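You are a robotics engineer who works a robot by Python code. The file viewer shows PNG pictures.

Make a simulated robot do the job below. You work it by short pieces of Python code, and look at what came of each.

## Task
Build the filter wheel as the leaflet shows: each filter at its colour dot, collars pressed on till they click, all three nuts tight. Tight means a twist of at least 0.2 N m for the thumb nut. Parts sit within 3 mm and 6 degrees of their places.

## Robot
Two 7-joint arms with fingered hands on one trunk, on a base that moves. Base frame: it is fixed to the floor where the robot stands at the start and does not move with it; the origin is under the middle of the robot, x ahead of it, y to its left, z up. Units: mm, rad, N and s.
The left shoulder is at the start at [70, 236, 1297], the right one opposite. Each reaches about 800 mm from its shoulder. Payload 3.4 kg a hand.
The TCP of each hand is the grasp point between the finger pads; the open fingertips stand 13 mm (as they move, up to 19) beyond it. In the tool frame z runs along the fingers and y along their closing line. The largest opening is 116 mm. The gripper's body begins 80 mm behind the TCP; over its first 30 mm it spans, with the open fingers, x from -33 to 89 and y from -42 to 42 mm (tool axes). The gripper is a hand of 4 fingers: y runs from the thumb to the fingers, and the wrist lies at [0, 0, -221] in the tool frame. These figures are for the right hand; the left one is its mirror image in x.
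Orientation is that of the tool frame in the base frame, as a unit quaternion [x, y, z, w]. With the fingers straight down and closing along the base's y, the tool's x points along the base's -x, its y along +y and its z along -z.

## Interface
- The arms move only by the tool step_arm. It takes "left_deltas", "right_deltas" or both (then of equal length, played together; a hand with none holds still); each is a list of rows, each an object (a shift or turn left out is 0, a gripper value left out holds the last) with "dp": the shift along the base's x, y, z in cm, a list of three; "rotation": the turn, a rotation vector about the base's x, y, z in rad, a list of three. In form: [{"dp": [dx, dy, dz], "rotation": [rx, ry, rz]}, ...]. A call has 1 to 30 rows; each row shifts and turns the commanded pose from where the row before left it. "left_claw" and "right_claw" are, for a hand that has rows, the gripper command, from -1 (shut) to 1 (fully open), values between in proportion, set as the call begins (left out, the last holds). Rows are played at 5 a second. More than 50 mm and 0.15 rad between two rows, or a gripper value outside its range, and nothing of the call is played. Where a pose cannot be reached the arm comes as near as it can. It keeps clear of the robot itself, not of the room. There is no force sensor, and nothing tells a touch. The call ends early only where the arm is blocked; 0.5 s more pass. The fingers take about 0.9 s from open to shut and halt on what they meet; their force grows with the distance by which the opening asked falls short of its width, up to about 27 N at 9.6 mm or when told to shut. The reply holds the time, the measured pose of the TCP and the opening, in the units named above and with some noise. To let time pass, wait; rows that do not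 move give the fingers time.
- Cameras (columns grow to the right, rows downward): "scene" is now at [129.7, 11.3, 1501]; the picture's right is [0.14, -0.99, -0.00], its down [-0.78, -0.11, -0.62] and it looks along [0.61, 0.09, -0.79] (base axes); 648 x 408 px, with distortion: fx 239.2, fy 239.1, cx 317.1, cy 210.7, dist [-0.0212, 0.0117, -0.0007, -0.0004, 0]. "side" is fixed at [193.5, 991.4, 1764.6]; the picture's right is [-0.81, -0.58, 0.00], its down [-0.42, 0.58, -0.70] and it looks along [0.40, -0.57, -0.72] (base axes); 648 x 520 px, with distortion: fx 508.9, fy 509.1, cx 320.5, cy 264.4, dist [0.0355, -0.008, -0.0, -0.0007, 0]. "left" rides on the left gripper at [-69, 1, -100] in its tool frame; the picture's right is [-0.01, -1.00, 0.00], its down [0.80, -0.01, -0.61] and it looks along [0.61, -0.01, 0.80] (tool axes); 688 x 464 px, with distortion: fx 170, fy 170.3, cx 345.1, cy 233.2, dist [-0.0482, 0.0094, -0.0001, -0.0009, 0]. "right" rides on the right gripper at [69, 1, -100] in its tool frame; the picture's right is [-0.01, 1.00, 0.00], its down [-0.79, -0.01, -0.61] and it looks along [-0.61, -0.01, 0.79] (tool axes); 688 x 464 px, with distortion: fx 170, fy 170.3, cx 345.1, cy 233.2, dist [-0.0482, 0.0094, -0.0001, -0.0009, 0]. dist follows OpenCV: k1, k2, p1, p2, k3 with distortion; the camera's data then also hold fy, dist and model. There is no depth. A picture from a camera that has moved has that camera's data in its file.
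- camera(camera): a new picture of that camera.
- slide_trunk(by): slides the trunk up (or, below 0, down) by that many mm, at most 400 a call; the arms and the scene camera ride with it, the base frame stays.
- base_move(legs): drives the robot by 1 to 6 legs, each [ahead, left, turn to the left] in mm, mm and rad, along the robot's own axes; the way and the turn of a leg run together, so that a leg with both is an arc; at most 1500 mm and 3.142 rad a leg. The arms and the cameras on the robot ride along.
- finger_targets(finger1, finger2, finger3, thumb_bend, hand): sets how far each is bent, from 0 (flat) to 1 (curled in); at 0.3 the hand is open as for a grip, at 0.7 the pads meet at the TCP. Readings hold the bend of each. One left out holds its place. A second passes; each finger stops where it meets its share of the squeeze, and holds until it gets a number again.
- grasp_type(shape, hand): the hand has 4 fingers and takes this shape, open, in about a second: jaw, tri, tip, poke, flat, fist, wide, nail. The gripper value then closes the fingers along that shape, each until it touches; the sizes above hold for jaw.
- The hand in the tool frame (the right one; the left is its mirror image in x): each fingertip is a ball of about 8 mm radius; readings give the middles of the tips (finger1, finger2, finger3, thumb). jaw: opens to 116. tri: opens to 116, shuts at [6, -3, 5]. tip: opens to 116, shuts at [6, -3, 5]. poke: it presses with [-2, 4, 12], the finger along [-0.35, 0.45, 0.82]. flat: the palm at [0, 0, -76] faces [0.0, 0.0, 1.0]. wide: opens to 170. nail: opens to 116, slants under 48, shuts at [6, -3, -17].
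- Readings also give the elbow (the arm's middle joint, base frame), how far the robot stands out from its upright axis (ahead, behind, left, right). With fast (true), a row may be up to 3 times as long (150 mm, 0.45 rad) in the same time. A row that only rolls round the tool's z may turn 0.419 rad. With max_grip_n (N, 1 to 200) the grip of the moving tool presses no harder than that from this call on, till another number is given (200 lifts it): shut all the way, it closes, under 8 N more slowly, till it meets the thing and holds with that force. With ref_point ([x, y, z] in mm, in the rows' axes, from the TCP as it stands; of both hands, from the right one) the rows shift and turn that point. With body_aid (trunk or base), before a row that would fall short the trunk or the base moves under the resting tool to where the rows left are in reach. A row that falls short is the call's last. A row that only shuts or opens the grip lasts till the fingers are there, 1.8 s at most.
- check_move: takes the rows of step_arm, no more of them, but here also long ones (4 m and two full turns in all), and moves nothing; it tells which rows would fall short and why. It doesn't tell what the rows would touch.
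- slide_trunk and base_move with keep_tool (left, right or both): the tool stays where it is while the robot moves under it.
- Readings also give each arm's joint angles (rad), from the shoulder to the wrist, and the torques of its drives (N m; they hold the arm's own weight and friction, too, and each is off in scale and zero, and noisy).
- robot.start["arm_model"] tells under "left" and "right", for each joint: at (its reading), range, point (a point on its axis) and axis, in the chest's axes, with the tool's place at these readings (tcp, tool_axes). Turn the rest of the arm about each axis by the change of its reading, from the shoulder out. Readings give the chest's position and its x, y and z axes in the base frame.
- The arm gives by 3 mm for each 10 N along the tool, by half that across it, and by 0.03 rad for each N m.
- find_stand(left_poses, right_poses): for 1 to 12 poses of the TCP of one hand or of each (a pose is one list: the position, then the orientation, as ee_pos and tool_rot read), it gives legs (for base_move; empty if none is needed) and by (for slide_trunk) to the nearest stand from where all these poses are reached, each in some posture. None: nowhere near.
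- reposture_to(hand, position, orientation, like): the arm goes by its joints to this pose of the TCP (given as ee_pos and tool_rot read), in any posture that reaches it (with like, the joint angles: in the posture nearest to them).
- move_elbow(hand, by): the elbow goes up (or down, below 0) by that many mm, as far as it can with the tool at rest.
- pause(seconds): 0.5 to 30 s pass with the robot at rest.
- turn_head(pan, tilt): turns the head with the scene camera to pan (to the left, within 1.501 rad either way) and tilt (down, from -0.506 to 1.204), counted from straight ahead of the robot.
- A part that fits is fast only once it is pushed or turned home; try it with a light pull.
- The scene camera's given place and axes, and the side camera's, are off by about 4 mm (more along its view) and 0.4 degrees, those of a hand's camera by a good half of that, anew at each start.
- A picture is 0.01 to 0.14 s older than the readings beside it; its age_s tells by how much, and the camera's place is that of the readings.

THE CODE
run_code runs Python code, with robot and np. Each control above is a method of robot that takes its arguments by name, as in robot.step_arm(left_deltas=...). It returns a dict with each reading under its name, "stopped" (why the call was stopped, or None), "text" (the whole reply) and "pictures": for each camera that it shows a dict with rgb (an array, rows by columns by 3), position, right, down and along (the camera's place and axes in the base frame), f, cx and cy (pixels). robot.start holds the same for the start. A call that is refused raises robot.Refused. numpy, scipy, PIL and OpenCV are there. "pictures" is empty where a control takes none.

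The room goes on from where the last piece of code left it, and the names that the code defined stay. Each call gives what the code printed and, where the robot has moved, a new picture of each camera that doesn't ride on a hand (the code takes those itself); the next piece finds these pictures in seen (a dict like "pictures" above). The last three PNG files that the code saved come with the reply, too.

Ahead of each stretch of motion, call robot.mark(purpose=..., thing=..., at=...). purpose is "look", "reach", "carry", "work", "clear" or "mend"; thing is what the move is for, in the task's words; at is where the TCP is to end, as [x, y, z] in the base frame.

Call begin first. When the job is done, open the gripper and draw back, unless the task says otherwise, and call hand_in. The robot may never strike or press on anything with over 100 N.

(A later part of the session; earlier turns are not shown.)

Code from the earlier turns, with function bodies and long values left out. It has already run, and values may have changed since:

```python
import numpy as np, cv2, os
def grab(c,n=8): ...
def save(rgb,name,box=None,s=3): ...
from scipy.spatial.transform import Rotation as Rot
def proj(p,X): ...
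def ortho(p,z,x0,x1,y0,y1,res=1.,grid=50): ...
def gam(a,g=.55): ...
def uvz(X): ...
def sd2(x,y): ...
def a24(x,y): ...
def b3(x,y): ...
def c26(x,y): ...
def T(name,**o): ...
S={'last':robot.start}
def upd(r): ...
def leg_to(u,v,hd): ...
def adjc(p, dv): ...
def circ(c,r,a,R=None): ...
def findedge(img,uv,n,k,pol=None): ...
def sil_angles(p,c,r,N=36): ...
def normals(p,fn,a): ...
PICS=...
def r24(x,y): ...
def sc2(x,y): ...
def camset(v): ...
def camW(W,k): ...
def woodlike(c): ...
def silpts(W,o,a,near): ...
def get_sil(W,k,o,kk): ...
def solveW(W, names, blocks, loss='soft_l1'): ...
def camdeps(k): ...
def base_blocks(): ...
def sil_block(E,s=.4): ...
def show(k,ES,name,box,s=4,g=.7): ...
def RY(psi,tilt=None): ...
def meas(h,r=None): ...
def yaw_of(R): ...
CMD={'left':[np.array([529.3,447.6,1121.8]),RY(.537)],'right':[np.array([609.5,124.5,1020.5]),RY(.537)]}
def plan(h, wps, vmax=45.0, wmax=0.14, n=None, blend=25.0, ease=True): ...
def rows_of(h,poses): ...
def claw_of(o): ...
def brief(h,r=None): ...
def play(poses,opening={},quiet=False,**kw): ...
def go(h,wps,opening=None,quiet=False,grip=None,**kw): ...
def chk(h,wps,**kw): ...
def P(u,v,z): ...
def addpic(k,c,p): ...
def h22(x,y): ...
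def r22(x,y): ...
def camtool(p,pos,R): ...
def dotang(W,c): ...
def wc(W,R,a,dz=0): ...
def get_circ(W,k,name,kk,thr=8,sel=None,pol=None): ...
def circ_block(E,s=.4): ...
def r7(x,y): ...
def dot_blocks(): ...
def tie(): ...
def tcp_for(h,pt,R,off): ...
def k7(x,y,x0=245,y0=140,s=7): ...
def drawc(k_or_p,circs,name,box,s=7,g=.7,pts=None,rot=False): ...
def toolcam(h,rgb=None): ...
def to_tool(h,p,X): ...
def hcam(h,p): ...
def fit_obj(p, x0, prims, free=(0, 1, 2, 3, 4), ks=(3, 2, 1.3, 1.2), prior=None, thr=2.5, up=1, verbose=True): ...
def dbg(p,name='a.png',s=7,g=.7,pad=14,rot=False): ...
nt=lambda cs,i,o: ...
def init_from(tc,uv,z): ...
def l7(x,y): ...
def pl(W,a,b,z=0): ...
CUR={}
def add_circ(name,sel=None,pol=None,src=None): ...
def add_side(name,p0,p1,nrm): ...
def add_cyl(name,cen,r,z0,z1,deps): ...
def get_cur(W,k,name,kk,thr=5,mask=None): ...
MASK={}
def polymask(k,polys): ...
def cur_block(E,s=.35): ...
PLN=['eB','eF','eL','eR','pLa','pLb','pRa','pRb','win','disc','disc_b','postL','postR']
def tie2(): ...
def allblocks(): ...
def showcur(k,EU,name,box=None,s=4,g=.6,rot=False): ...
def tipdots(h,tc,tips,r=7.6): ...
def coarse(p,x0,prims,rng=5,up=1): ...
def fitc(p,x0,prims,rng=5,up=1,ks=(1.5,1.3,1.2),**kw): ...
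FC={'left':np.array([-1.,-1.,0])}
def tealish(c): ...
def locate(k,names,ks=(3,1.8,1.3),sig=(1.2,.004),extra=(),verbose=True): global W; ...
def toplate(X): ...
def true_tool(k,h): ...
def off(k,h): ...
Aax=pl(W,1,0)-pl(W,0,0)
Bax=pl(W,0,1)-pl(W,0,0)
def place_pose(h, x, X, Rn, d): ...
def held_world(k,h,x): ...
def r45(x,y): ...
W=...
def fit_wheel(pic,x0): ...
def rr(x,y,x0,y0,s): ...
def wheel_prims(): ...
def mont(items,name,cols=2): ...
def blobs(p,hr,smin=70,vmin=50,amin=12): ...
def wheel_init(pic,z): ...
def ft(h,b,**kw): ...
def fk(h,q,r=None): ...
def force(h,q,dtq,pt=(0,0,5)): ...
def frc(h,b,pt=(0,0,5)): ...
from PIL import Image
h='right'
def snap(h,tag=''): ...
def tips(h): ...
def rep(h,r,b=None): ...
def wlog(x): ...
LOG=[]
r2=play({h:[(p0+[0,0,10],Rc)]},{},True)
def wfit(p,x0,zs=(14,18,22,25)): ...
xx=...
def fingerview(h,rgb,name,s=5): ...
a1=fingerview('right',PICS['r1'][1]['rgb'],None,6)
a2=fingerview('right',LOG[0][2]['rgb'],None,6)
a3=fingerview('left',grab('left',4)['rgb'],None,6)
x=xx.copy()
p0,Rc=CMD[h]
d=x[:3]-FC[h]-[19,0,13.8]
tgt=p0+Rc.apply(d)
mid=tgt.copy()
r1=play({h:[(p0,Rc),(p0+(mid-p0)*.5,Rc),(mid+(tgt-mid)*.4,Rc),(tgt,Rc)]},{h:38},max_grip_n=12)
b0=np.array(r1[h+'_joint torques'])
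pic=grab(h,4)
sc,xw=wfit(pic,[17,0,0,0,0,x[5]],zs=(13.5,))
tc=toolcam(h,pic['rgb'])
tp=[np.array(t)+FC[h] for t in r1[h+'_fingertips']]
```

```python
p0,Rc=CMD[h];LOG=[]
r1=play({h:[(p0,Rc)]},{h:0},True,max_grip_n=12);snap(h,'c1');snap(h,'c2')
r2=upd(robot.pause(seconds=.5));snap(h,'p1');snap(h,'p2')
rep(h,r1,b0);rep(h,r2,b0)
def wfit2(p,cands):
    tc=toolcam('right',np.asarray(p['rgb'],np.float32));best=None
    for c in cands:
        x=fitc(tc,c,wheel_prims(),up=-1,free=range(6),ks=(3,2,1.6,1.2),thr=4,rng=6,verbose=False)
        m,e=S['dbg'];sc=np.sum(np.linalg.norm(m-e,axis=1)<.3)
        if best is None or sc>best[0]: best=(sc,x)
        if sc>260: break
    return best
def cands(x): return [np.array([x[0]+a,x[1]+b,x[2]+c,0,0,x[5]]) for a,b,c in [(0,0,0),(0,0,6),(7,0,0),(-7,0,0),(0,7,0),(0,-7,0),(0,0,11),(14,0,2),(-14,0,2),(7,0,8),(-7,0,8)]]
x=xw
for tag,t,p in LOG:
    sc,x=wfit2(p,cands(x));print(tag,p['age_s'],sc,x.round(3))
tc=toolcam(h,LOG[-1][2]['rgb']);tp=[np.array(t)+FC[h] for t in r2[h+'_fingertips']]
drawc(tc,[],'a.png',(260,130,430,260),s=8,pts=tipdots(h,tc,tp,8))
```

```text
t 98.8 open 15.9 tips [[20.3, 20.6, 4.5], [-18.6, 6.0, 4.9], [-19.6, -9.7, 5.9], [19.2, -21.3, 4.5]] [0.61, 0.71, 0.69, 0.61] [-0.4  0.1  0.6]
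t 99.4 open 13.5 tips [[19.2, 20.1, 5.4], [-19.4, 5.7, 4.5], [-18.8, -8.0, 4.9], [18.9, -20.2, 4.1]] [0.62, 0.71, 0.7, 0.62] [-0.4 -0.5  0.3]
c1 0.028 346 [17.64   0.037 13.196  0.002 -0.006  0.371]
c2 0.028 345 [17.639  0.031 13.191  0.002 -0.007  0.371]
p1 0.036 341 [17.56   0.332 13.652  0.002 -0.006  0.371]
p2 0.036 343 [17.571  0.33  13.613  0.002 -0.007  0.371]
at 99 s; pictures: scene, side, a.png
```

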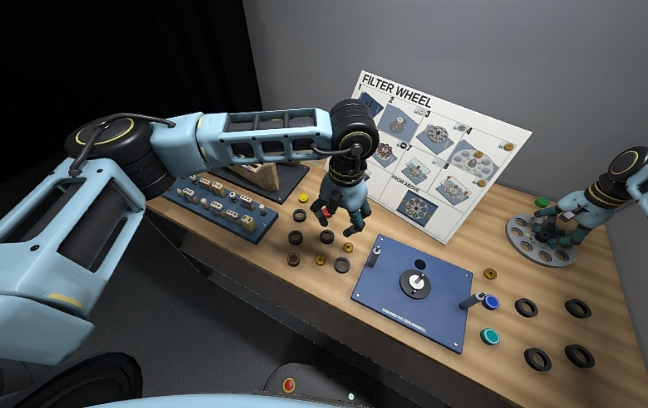

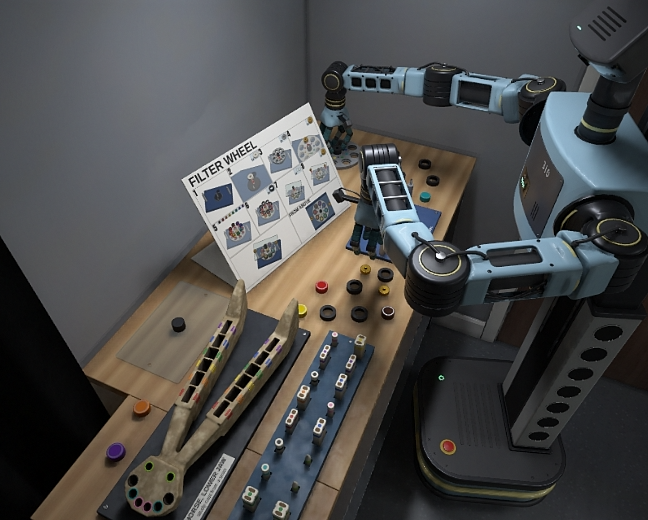

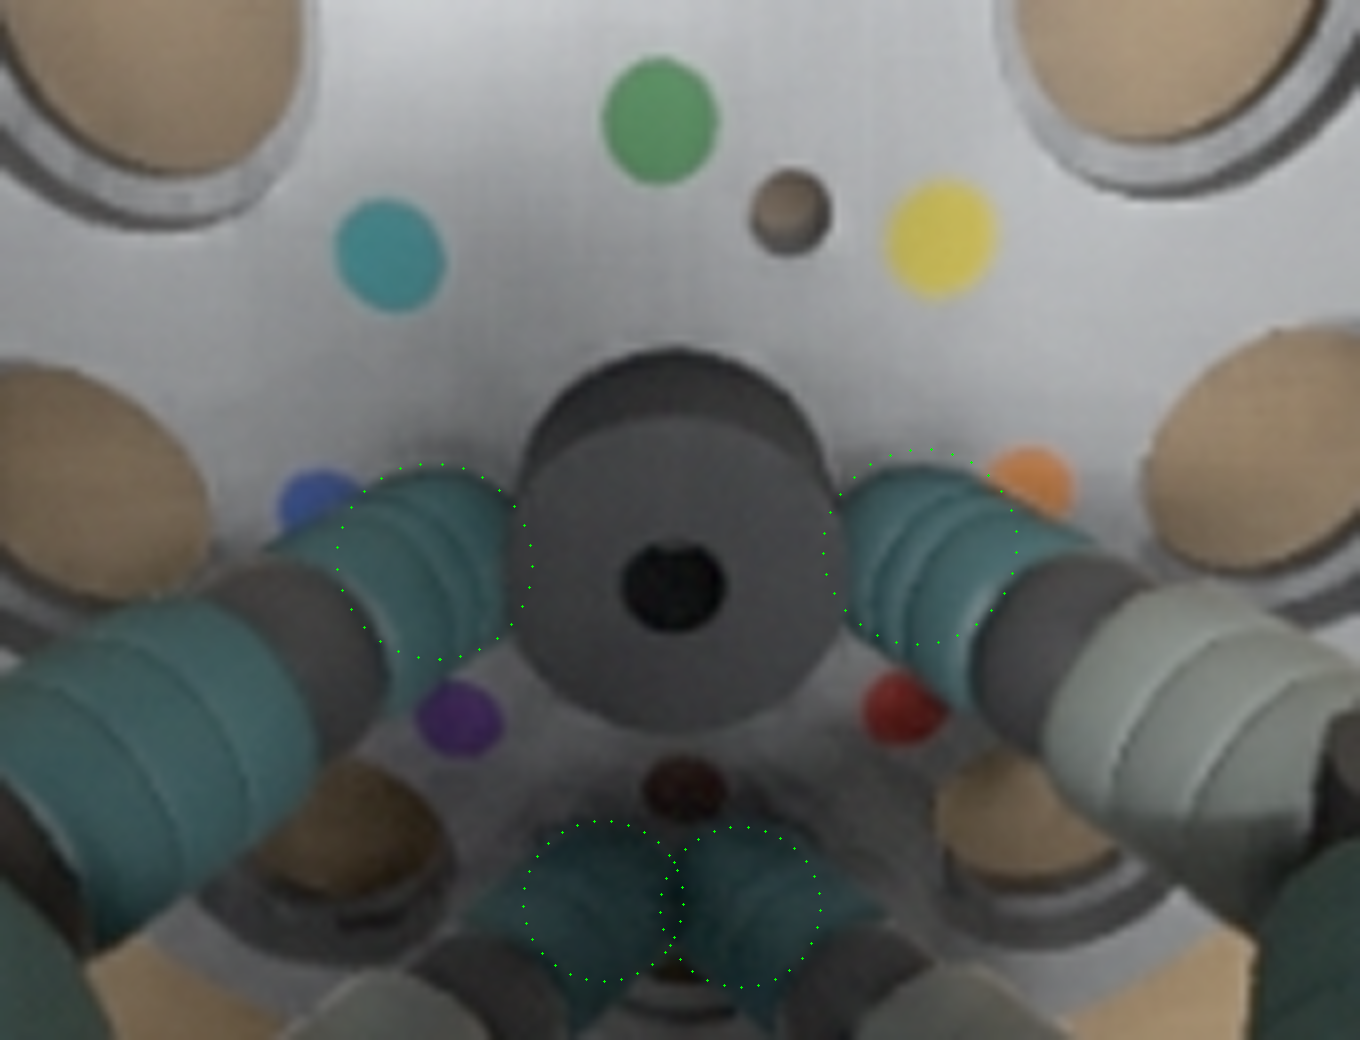

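```python
p0,Rc=CMD[h];LOG=[]
robot.mark(purpose='carry',thing='wheel',at=[float(v) for v in p0+[0,0,10]])
r1=play({h:[(p0+[0,0,4],Rc),(p0+[0,0,10],Rc)]},{},True)
for i in range(8): snap(h,'up')
rep(h,r1,b0)
for tag,t,p in LOG:
    sc,x=wfit2(p,cands(x));print(tag,p['age_s'],sc,x.round(3))
tc=toolcam(h,LOG[-1][2]['rgb']);tp=[np.array(t)+FC[h] for t in r1[h+'_fingertips']]
drawc(tc,[],'a.png',(260,130,430,260),s=8,pts=tipdots(h,tc,tp,8))
```

```text
t 101.2 open 13.1 tips [[19.2, 15.4, 3.1], [-18.9, 2.2, 3.9], [-19.5, -5.2, 3.8], [19.4, -15.8, 3.2]] [0.66, 0.73, 0.71, 0.63] [-1.3  0.3  3.8]
up 0.045 346 [17.556  0.211 14.588  0.001 -0.024  0.358]
up 0.045 341 [17.556  0.213 14.591  0.001 -0.024  0.358]
up 0.045 346 [17.56   0.211 14.561  0.001 -0.024  0.358]
up 0.045 347 [17.559  0.207 14.569  0.001 -0.024  0.358]
up 0.045 343 [17.558  0.209 14.584  0.001 -0.024  0.358]
up 0.045 348 [17.552  0.211 14.588  0.001 -0.024  0.358]
up 0.045 347 [17.557  0.205 14.586  0.001 -0.024  0.358]
up 0.045 345 [17.555  0.211 14.593  0.001 -0.023  0.358]
at 101 s; pictures: scene, side, a.png
```

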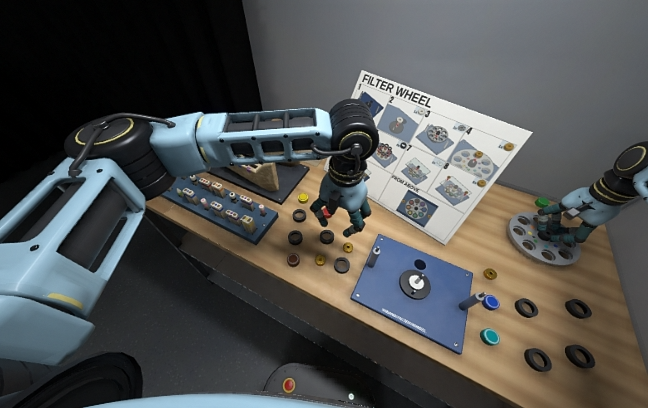

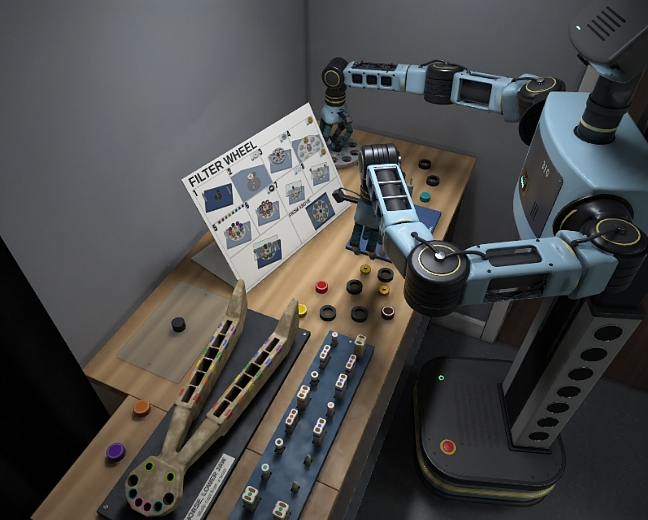

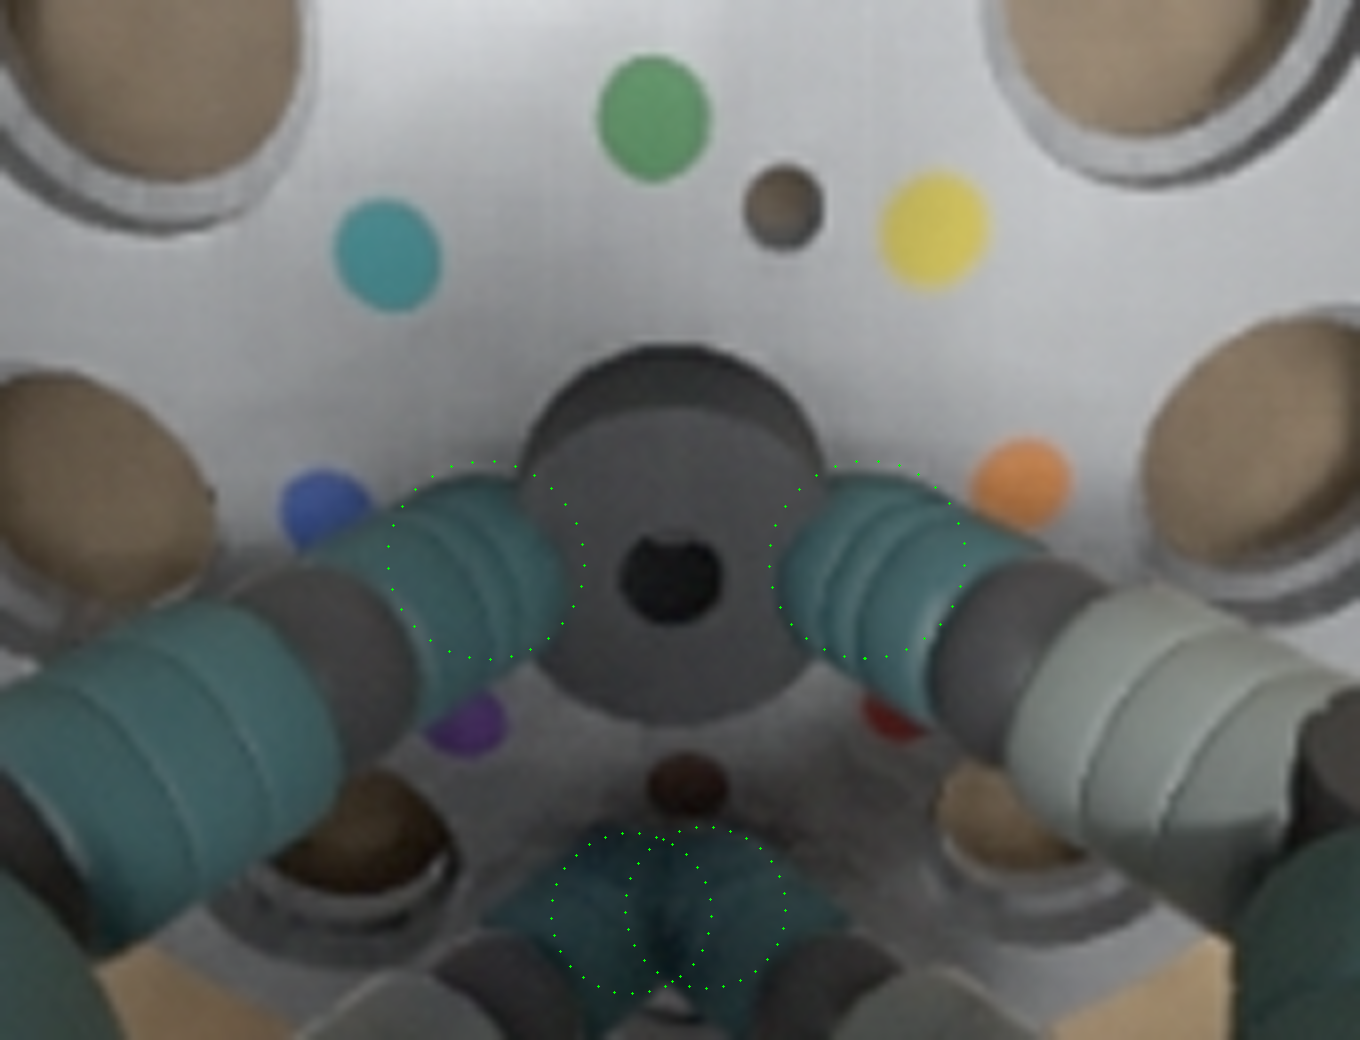

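```python
LOG=[]
r2=upd(robot.pause(seconds=.5));snap(h,'p1');snap(h,'p2')
rep(h,r2,b0)
for tag,t,p in LOG:
    sc,x=wfit2(p,cands(x));print(tag,p['age_s'],sc,x.round(3))
tc=toolcam(h,LOG[-1][2]['rgb']);tp=[np.array(t)+FC[h] for t in r2[h+'_fingertips']]
drawc(tc,[],'a.png',(260,130,430,260),s=8,pts=tipdots(h,tc,tp,8))
```

```text
t 101.7 open 13.1 tips [[19.2, 15.4, 3.1], [-18.9, 2.2, 3.9], [-19.5, -5.2, 3.8], [19.4, -15.8, 3.2]] [0.66, 0.73, 0.71, 0.63] [-0.8  0.   3.9]
p1 0.02 351 [17.651  0.203 14.561  0.001 -0.018  0.358]
p2 0.02 349 [17.648  0.197 14.573  0.001 -0.017  0.358]
at 102 s; pictures: scene, side, a.png
```

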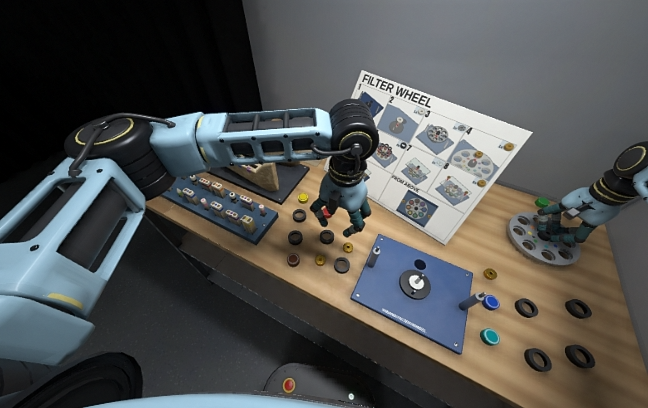

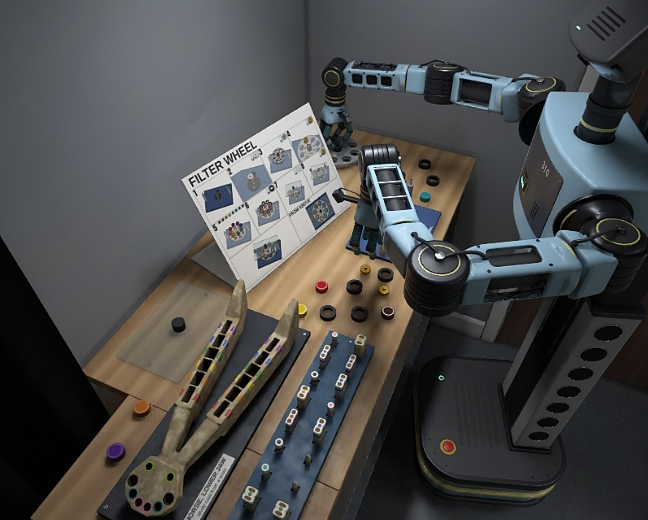

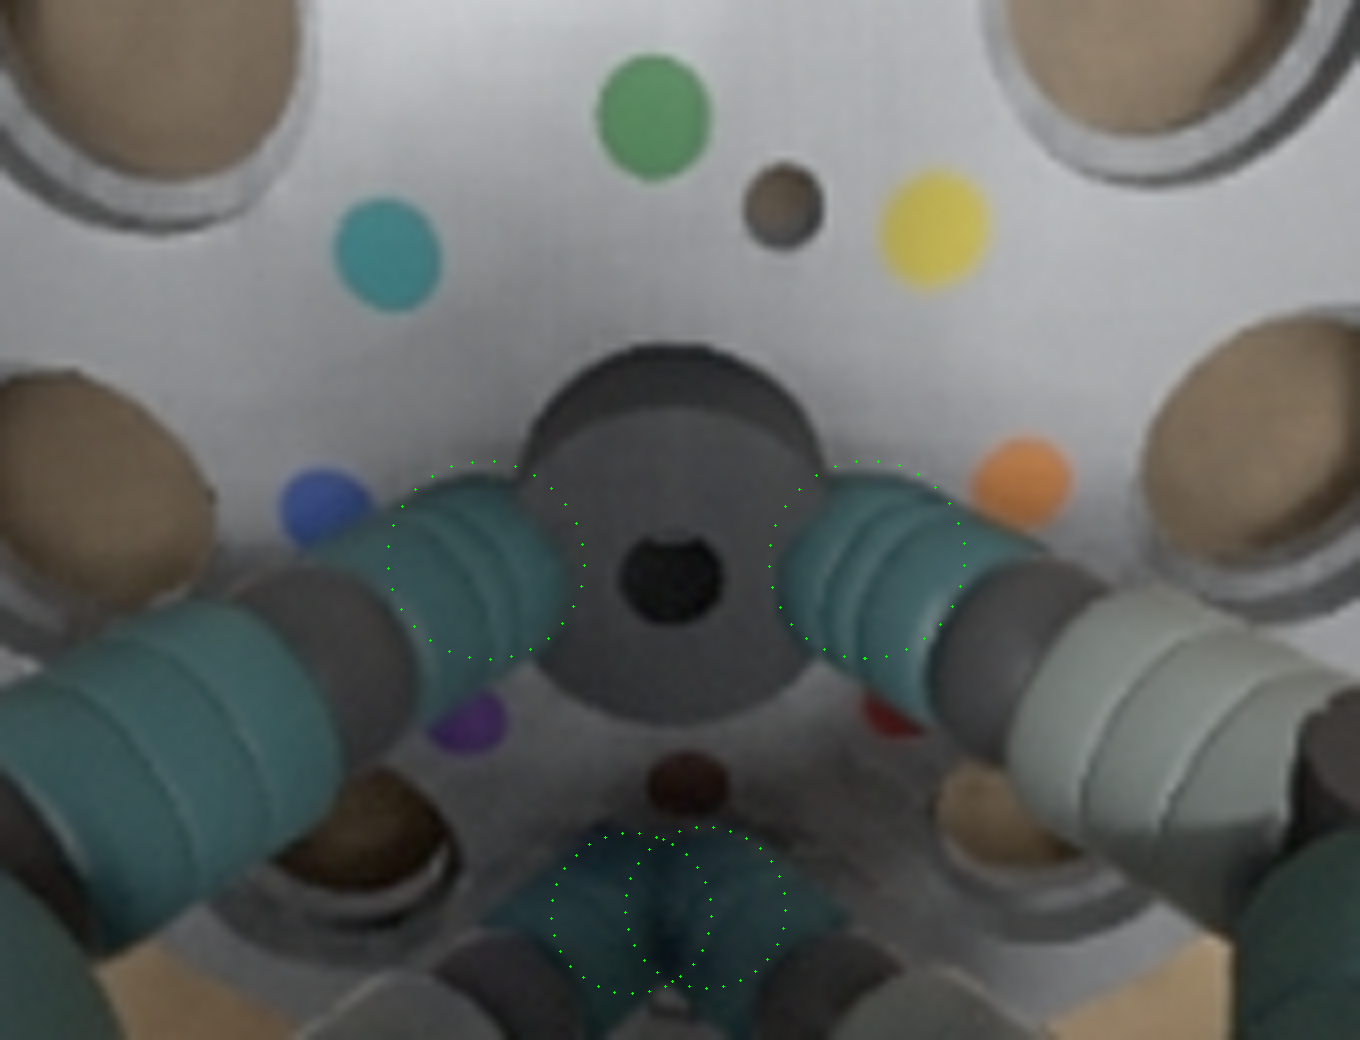

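```python
print(PLN,list(CUR.keys()),list(MASK.keys()))
xh=x.copy();psi=W['pl_th']+xh[5];Rn=RY(psi)
def wheel_tcp(X,R): return np.array(X)-R.apply(xh[:3]-FC[h])
p0,Rc=CMD[h]
zf=W['pl_z']+106+10.4
wps=[(p0+[-8,-2,70],RY(-.42)),(wheel_tcp([780,-95,zf],RY(.05)),RY(.05)),(wheel_tcp(pl(W,0,0,106+10.4),Rn),Rn),(wheel_tcp(pl(W,0,0,64+10.4),Rn),Rn)]
print(len(plan(h,wps,vmax=26,wmax=.08)));r=chk(h,wps,vmax=40)
```

```text
['eB', 'eF', 'eL', 'eR', 'pLa', 'pLb', 'pRa', 'pRb', 'win', 'disc', 'disc_b', 'postL', 'postR'] ['eB', 'eF', 'eL', 'eR', 'pLb', 'pLa', 'pRb', 'pRa', 'spb', 'spa', 'win', 'disc', 'disc_b', 'postL', 'postR', 'w2', 'dot_green', 'seat_green', 'led_green', 'thr_green', 'dot_teal', 'seat_teal', 'led_teal', 'thr_teal', 'dot_blue', 'seat_blue', 'led_blue', 'thr_blue', 'dot_purple', 'seat_purple', 'led_purple', 'thr_purple', 'dot_brown', 'seat_brown', 'led_brown', 'thr_brown', 'dot_red', 'seat_red', 'led_red', 'thr_red', 'dot_orange', 'seat_orange', 'led_orange', 'thr_orange', 'dot_yellow', 'seat_yellow', 'led_yellow', 'thr_yellow', 'hub', 'hubhole', 'hubbase', 'rim', 'pinhole'] ['l7', 'l3', 'l2', 'sc2', 'l9', 'l10', 'l11', 'l12', 'l13', 'r4']
22
every row is in reach
right fingertips at the last pose, as now bent (base frame): [[605.0, 70.0, 949.0], [644.0, 79.0, 948.0], [648.0, 73.0, 948.0], [621.0, 44.0, 949.0]]
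at 102 s; pictures: scene, side
```

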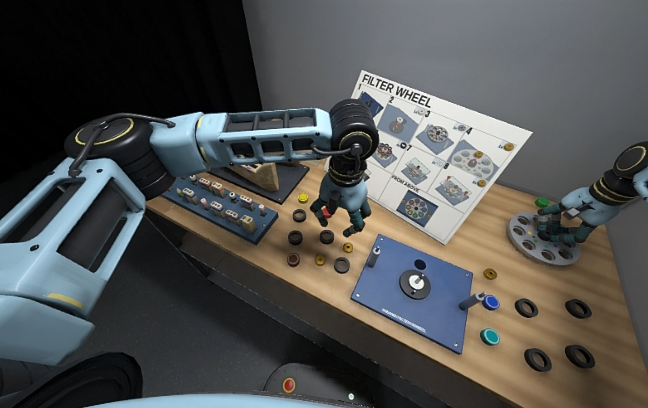

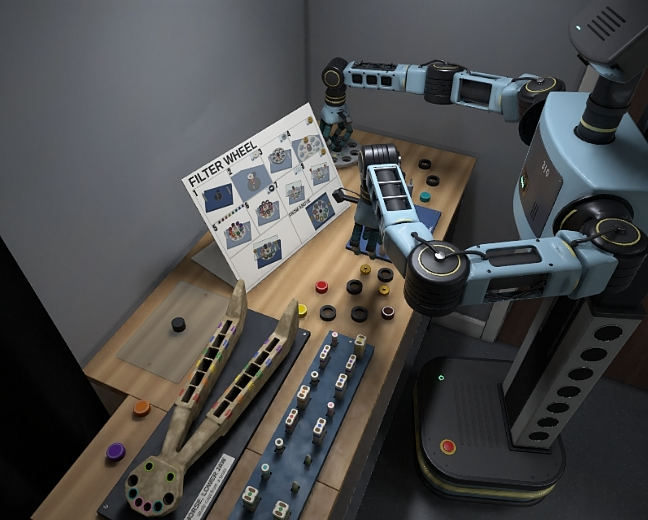

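```python
wps=[(p0+[-15,4,62],RY(-.40)),(wheel_tcp([800,-78,zf],RY(.0)),RY(.0)),(wheel_tcp(pl(W,0,0,106+10.4),Rn),Rn),(wheel_tcp(pl(W,0,0,66+10.4),Rn),Rn)]
robot.mark(purpose='carry',thing='wheel',at=[float(v) for v in wheel_tcp(pl(W,0,0,15.6+10.4),Rn)])
ps=plan(h,wps[:3],vmax=26,wmax=.08)
CMDs=list(CMD[h]);CMD[h]=list(ps[-1]);ps+=plan(h,wps[3:],vmax=20);CMD[h]=CMDs
r=play({h:ps})
pic=grab(h,6);sc,x=wfit2(pic,cands(x));print(sc,x.round(3))
save(gam(pic['rgb'],.7),'a.png',None,2)
```

```text
right t 107.6 pos [628.2  68.8 954. ] err [-1.   0.8 -0.2] rerr [ 0.001  0.002 -0.   ] yaw 0.555 open 13.1 
  q [1.189, 0.981, -1.229, 2.208, 1.412, -1.709, -0.41] tq [8.58, 1.65, 6.63, 0.44, 0.07, 0.09, -0.18] 
  elbow [641.4, -236.9, 1137.0] tips [[19.2, 15.4, 3.1], [-18.9, 2.2, 3.9], [-19.5, -5.2, 3.8], [19.4, -15.8, 3.2]] [0.66, 0.73, 0.71, 0.63]
325 [17.444  0.462 15.114  0.002 -0.023  0.349]
at 108 s; pictures: scene, side, a.png
```

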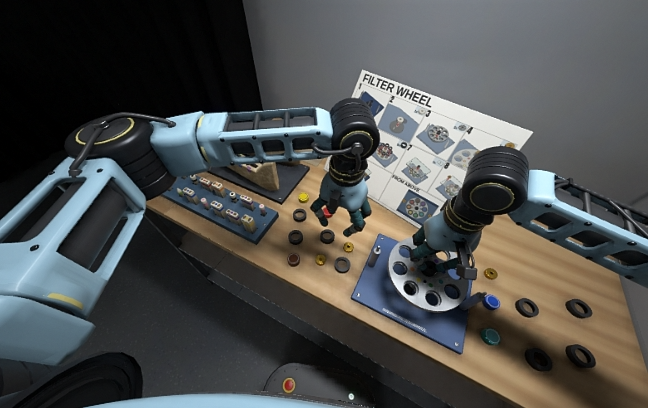

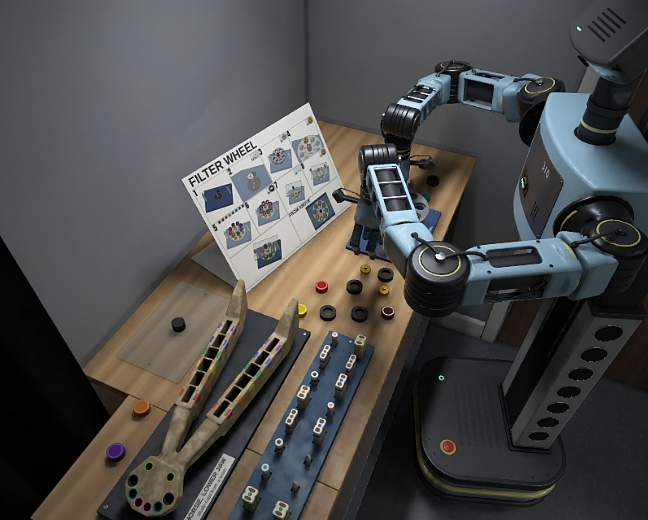

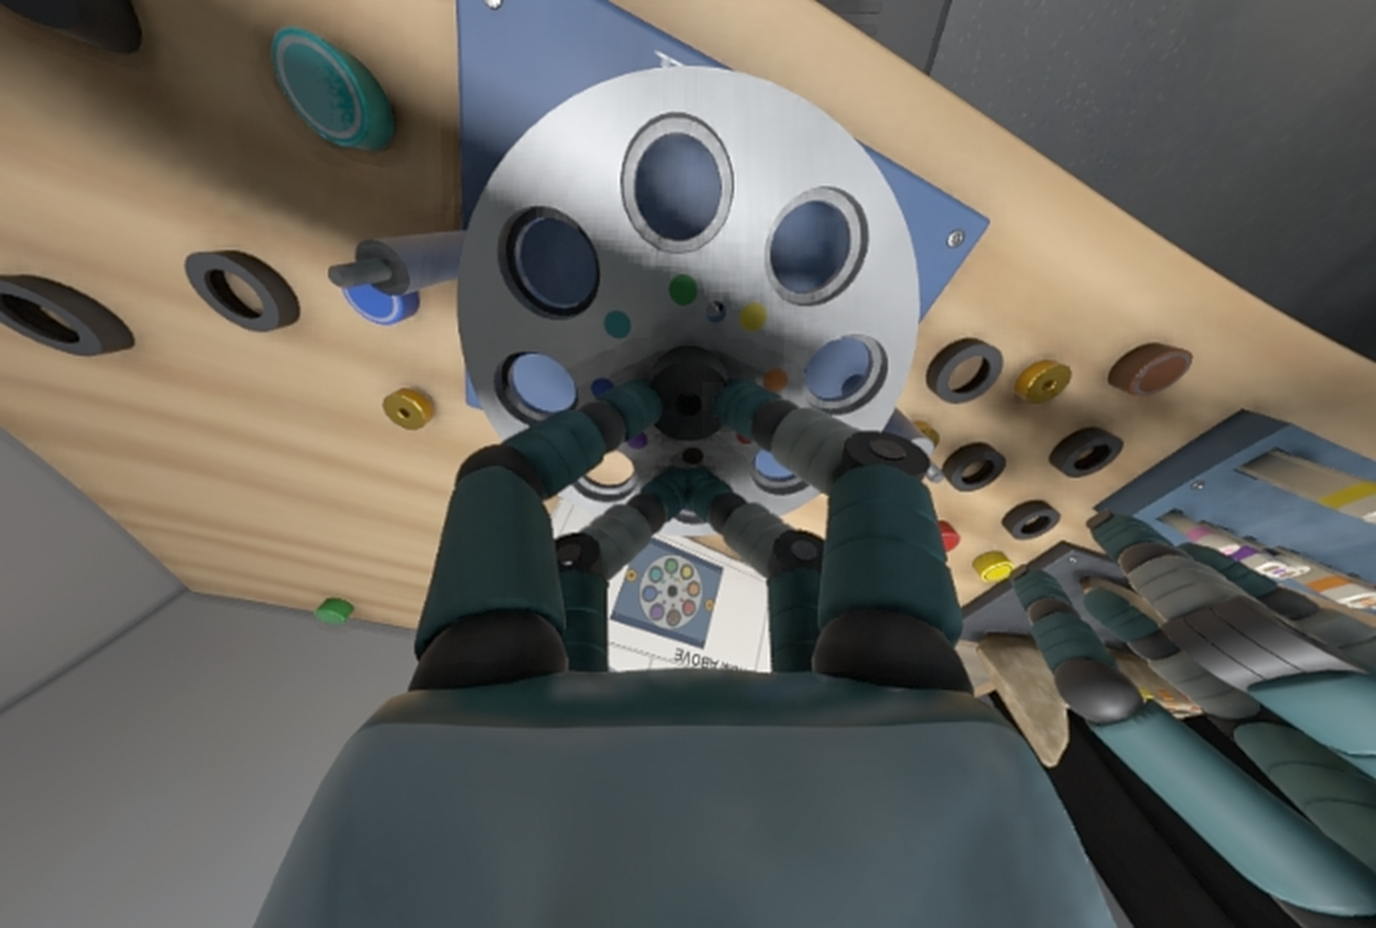

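```python
HANDR=[(120,464),(170,360),(205,340),(205,300),(228,220),(290,185),(400,185),(465,215),(485,310),(490,345),(520,360),(565,464)]
def circmask(k,c,r,dz=(0,),grow=3):
    p=camW(W,k);q=np.concatenate([proj(p,circ(np.array(c)+[0,0,z],r,np.linspace(0,6.283,60))) for z in dz])
    m=np.zeros(p['rgb'].shape[:2],np.uint8);cv2.fillPoly(m,[cv2.convexHull(q.round().astype(np.int32))],1)
    return cv2.dilate(m,np.ones((2*grow+1,)*2,np.uint8))>0
k='r5';addpic(k,'right',pic);polymask(k,[HANDR])
X,ax=held_world(k,h,x);MASK[k]|=circmask(k,X,79,(0,-10.4))
E=locate(k,['eB','eF','eL','eR','pLa','pLb','pRa','pRb','postR','postL']);showcur(k,E,'a.png',s=3.5)
d=off(k,h);X,ax=held_world(k,h,x);print('wheel top centre',toplate(X).round(2),'axis',ax.round(4),'bore bottom',toplate(X-ax*10.4).round(2))
t,R=true_tool(k,h);v=(R*Rot.from_rotvec([x[3],x[4],0])*Rot.from_rotvec([0,0,x[5]])).apply([1,0,0]);print('th err',np.arctan2(-v[1],-v[0])-W['pl_th'])
print('pin',toplate([W['p_pinx'],W['p_piny'],W['p_pinz']]))
```

```text
r5 n [ 0.0931  0.2313 -0.6401  0.0018 -0.0036 -0.0026] sd [0.4083 0.1731 0.2003 0.0014 0.0012 0.0012] pts 128 rms 0.154
{'eF': (29, 0.02), 'eL': (14, -0.07), 'eR': (25, 0.13), 'pRa': (7, 0.0), 'pRb': (16, 0.1), 'postR': (37, -0.03)}
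 tool in plate [19.47  6.49 93.32] true-cmd [ 1.61 -0.47  1.85] rot [-0.0012  0.0008  0.0018]
wheel top centre [ 1.58 -0.51 77.73] axis [-0.0199 -0.0091  0.9998] bore bottom [ 1.8  -0.46 67.33]
th err 0.011472773535862985
pin [-26.0069299   -0.00358529  22.90776057]
at 108 s; pictures: a.png
```

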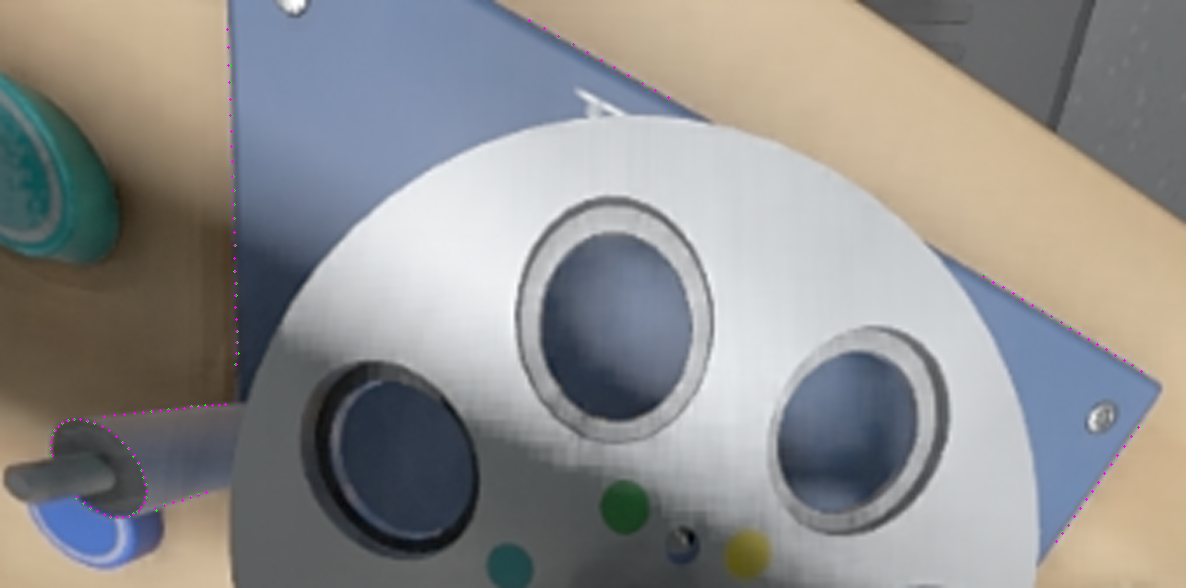

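```python
def wheel_pose(x,d,hb,dth=0):
    Rw=RY(W['pl_th']+dth)                      # wheel frame in the tool's convention
    R=Rw*(Rot.from_rotvec([x[3],x[4],0])*Rot.from_rotvec([0,0,x[5]])).inv()
    return pl(W,0,0,hb+10.4)-R.apply(np.array(x[:3])-FC[h])-d,R
a1=wheel_pose(x,d,58);a2=wheel_pose(x,d,50);a3=wheel_pose(x,d,43);a4=wheel_pose(x,d,36)
print((a1[1]*CMD[h][1].inv()).as_rotvec(),a1[0]-CMD[h][0])
r=play({h:[wheel_pose(x,d,62),a1,wheel_pose(x,d,55),a2,a3,wheel_pose(x,d,39),a4]})
rep(h,r)
def wheel_state(k):
    global x,d,pic
    pic=grab(h,5);sc,x=wfit2(pic,cands(x));print(sc,x.round(3))
    addpic(k,'right',pic);polymask(k,[HANDR])
    X,ax=held_world(k,h,x);MASK[k]|=circmask(k,X,79,(0,-10.4))
    E=locate(k,['eB','eF','eL','eR','pLa','pLb','pRa','pRb','postR','postL']);showcur(k,E,'a.png',s=3.5)
    d=off(k,h);X,ax=held_world(k,h,x);print('wheel top centre',toplate(X).round(2),'axis',ax.round(4),'bore bottom',toplate(X-ax*10.4).round(2))
    t,R=true_tool(k,h);v=(R*Rot.from_rotvec([x[3],x[4],0])*Rot.from_rotvec([0,0,x[5]])).apply([1,0,0]);print('th err',np.arctan2(-v[1],-v[0])-W['pl_th'])
wheel_state('r6')
```

```text
[-0.0101175   0.02070456 -0.00967443] [-1.22434154  0.13842439 -9.74920627]
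right t 109.4 pos [627.1  67.  927. ] err [-0.9 -1.1  4.5] rerr [-0.004  0.     0.001] yaw 0.547 open 13.6 
  q [1.147, 0.97, -1.285, 2.169, 1.36, -1.655, -0.424] tq [5.26, 0.84, 2.99, 0.2, 0.09, 0.34, -0.15] 
  elbow [640.8, -236.8, 1134.2] tips [[19.2, 15.4, 3.1], [-18.9, 2.2, 3.9], [-19.5, -5.2, 3.8], [19.4, -15.8, 3.2]] [0.66, 0.73, 0.71, 0.63]
t 109.4 open 13.6 tips [[19.2, 15.4, 3.1], [-18.9, 2.2, 3.9], [-19.5, -5.2, 3.8], [19.4, -15.8, 3.2]] [0.66, 0.73, 0.71, 0.63] 
330 [17.372  0.166 13.239 -0.    -0.026  0.349]
r6 n [-1.8437 -0.9968 -0.437   0.0027 -0.0007  0.0007] sd [0.1677 0.0799 0.0538 0.0006 0.0006 0.0004] pts 240 rms 0.204
{'eF': (38, -0.01), 'eL': (25, -0.16), 'eR': (51, 0.14), 'pLa': (8, -0.27), 'pRa': (20, -0.1), 'pRb': (32, 0.23), 'postR': (49, 0.07), 'postL': (17, -0.05)}
 tool in plate [18.83  5.81 65.89] true-cmd [ 2.33 -1.41  6.17] rot [-0.0034  0.0054  0.0007]
wheel top centre [ 0.66 -1.34 52.72] axis [ 0.0037 -0.0003  1.    ] bore bottom [ 0.63 -1.33 42.32]
th err 0.000566600929189004
at 109 s; pictures: scene, side, a.png
```

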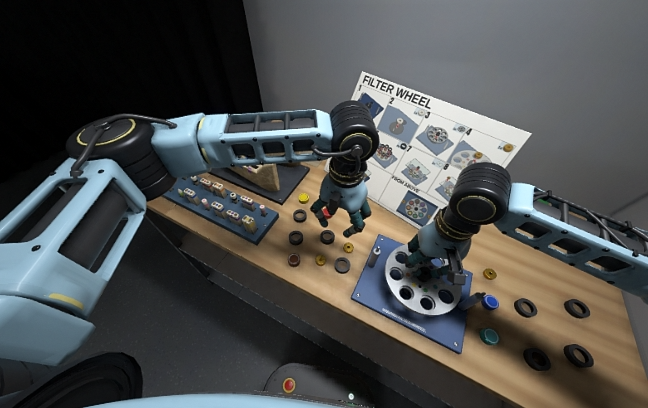

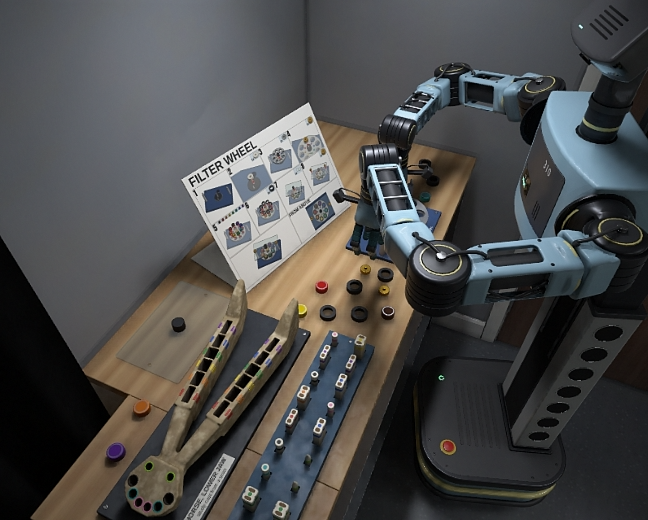

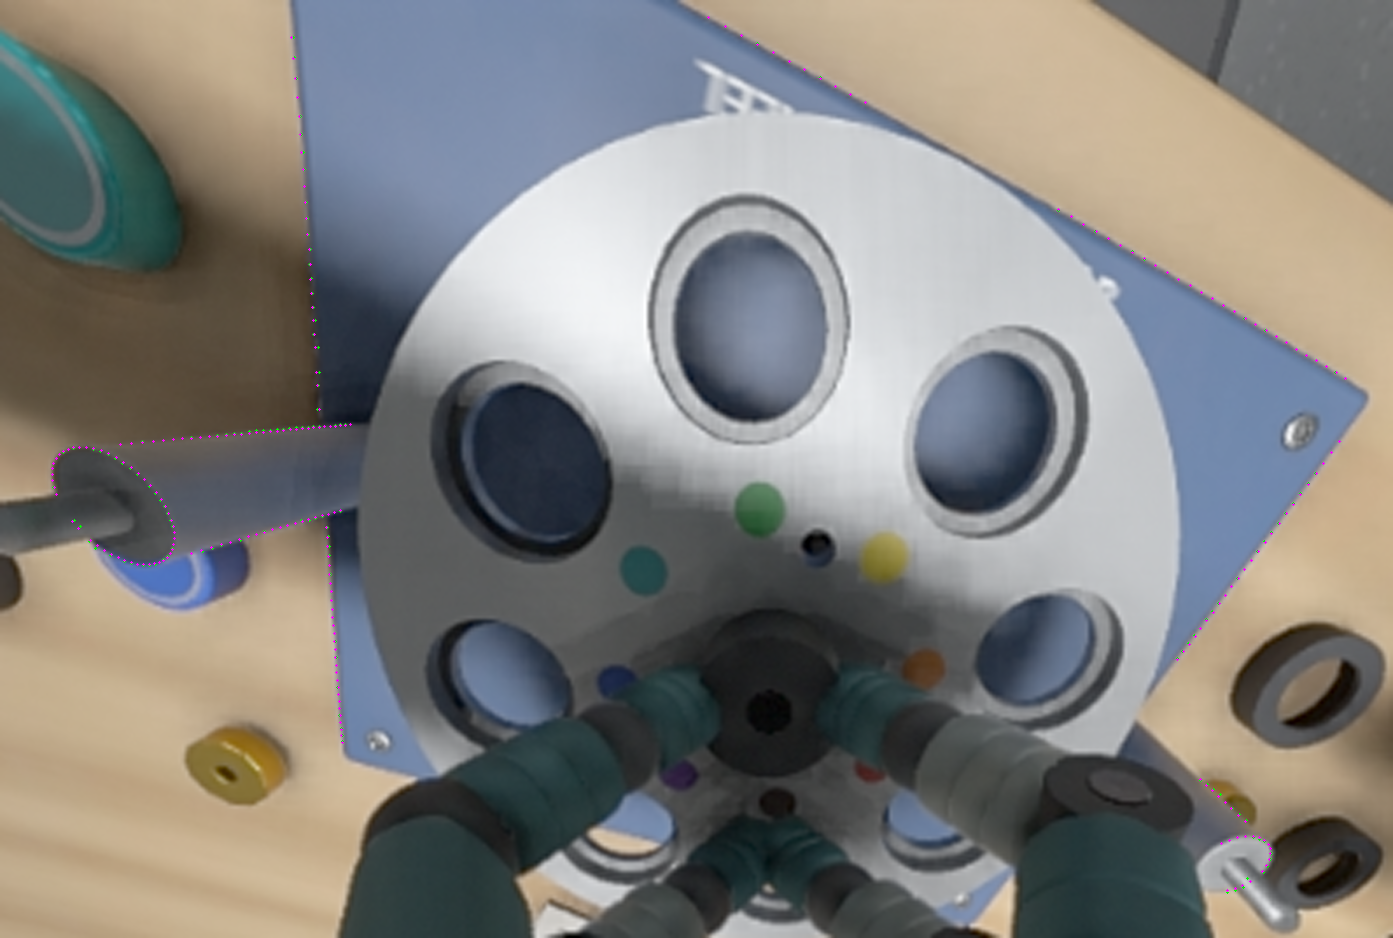

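```python
p0,Rc=CMD[h];sh=-.63*Aax+1.33*Bax
r=play({h:[(p0+[0,0,4.5]+sh*.6,Rc),(p0+[0,0,4.5]+sh*1.1,Rc),(p0+[0,0,2.5]+sh*1.1,Rc),(p0+sh,Rc)]})
wheel_state('r7')
```

```text
right t 110.4 pos [627.6  67.9 927.5] err [ 0.5 -1.4  5. ] rerr [-0.004  0.     0.001] yaw 0.547 open 13.7 
  q [1.147, 0.965, -1.283, 2.168, 1.36, -1.658, -0.421] tq [5.59, -0.04, 3.41, 0.58, 0.22, 0.73, -0.12] 
  elbow [638.4, -237.5, 1133.6] tips [[18.8, 14.1, 3.5], [-18.9, 2.2, 3.9], [-19.5, -5.2, 3.8], [17.9, -16.5, 2.6]] [0.66, 0.73, 0.71, 0.62]
340 [17.31  -0.337 13.089  0.    -0.027  0.349]
r7 n [-1.477  -0.2138 -0.8971  0.0033 -0.0001  0.0022] sd [0.167  0.0798 0.053  0.0006 0.0006 0.0004] pts 241 rms 0.21
{'eF': (39, -0.0), 'eL': (25, -0.2), 'eR': (53, 0.15), 'pLa': (6, -0.3), 'pRa': (21, -0.11), 'pRb': (32, 0.27), 'postR': (48, 0.09), 'postL': (17, -0.08)}
 tool in plate [18.55  6.51 65.62] true-cmd [ 2.81 -1.96  5.9 ] rot [-0.0048  0.0064  0.0017]
wheel top centre [ 0.62 -1.13 52.63] axis [0.004  0.0014 1.    ] bore bottom [ 0.57 -1.14 42.23]
th err 0.001753444978387364
at 110 s; pictures: scene, side, a.png
```

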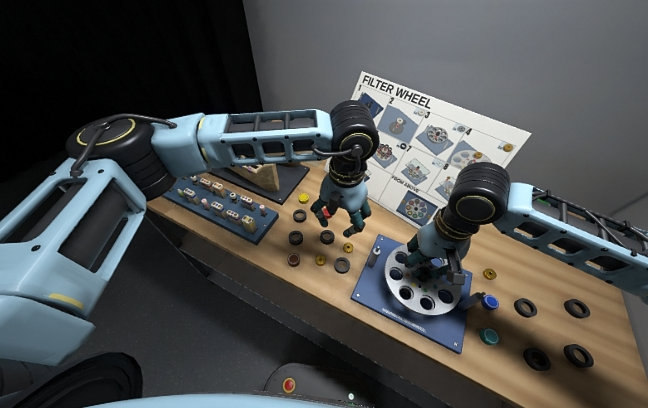

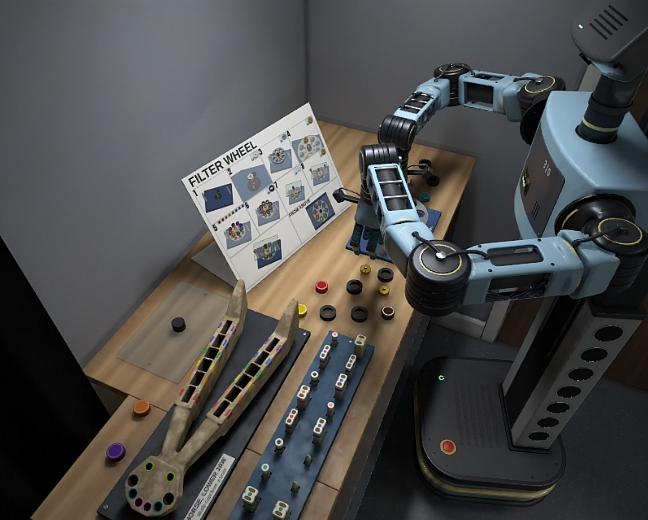

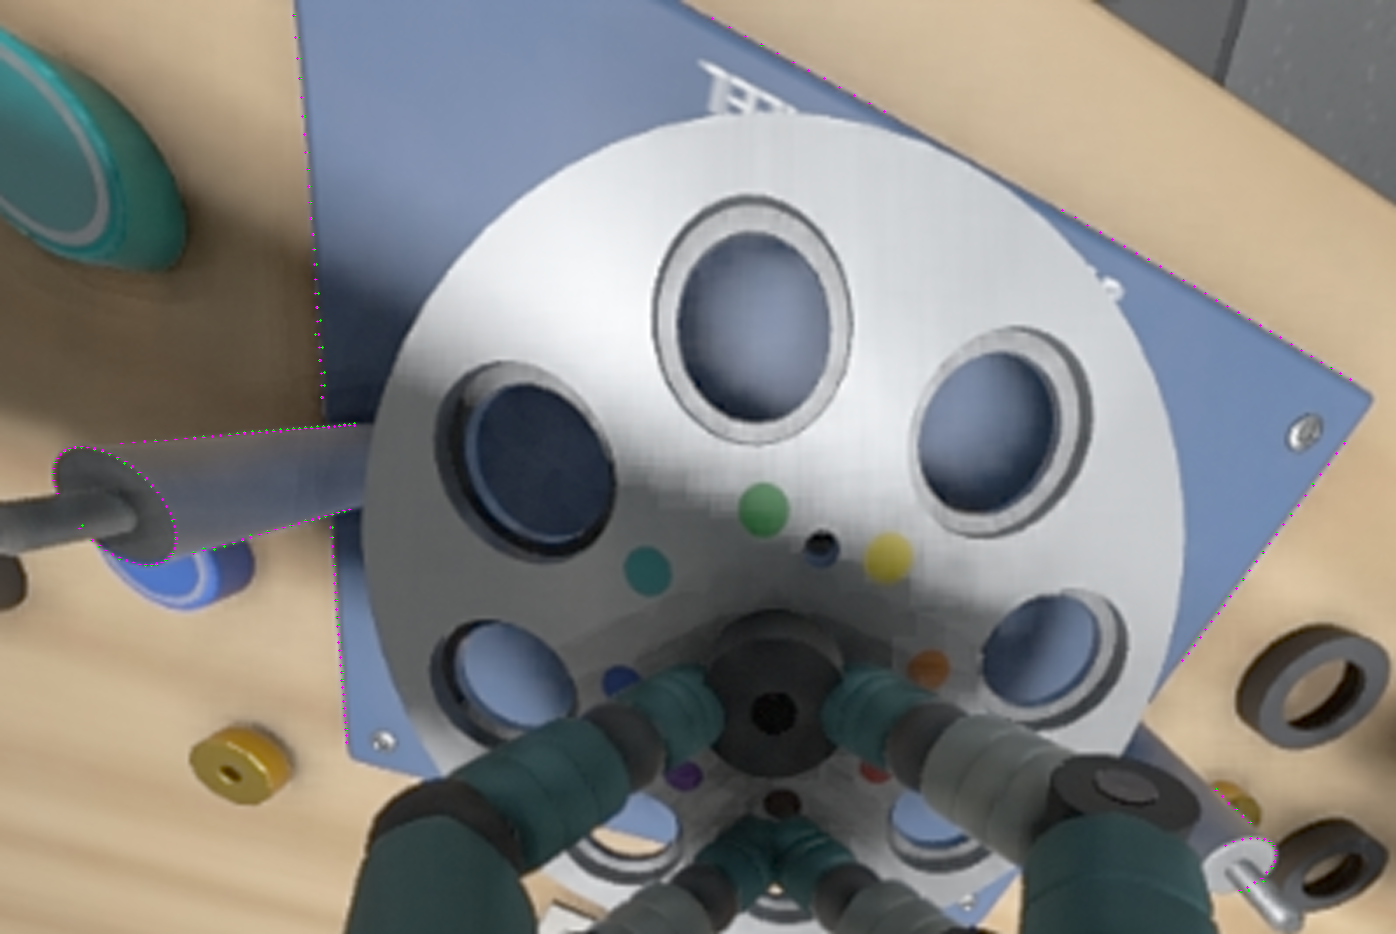

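```python
p0,Rc=CMD[h]
r=play({h:[(p0+[0,0,8.5],Rc)]})
wheel_state('r8')
```

```text
right t 111.3 pos [626.5  68.7 932.3] err [-0.6 -0.6  1.3] rerr [-0.002 -0.001  0.001] yaw 0.547 open 12.9 
  q [1.152, 0.967, -1.276, 2.178, 1.367, -1.667, -0.414] tq [9.36, 1.89, 6.73, 1.21, 0.23, -0.05, -0.13] 
  elbow [641.2, -232.8, 1134.7] tips [[18.2, 14.3, 3.3], [-18.9, 2.2, 3.9], [-19.5, -5.2, 3.8], [19.1, -16.2, 2.2]] [0.65, 0.73, 0.71, 0.63]
334 [17.263  0.365 15.09   0.028 -0.033  0.346]
r8 n [-0.7691  0.148  -0.5546  0.0034 -0.0015  0.0018] sd [0.1787 0.0868 0.0623 0.0006 0.0007 0.0005] pts 225 rms 0.202
{'eF': (36, -0.0), 'eL': (23, -0.16), 'eR': (52, 0.15), 'pLa': (4, -0.35), 'pRa': (20, -0.21), 'pRb': (31, 0.23), 'postR': (47, 0.1), 'postL': (12, -0.19)}
 tool in plate [18.04  7.59 69.52] true-cmd [ 2.09 -1.    1.3 ] rot [-0.0034  0.0043  0.0011]
wheel top centre [-0.12  0.63 54.48] axis [-0.0177  0.0203  0.9996] bore bottom [ 0.02  0.39 44.08]
th err 0.003932043936037577
at 111 s; pictures: scene, side, a.png
```

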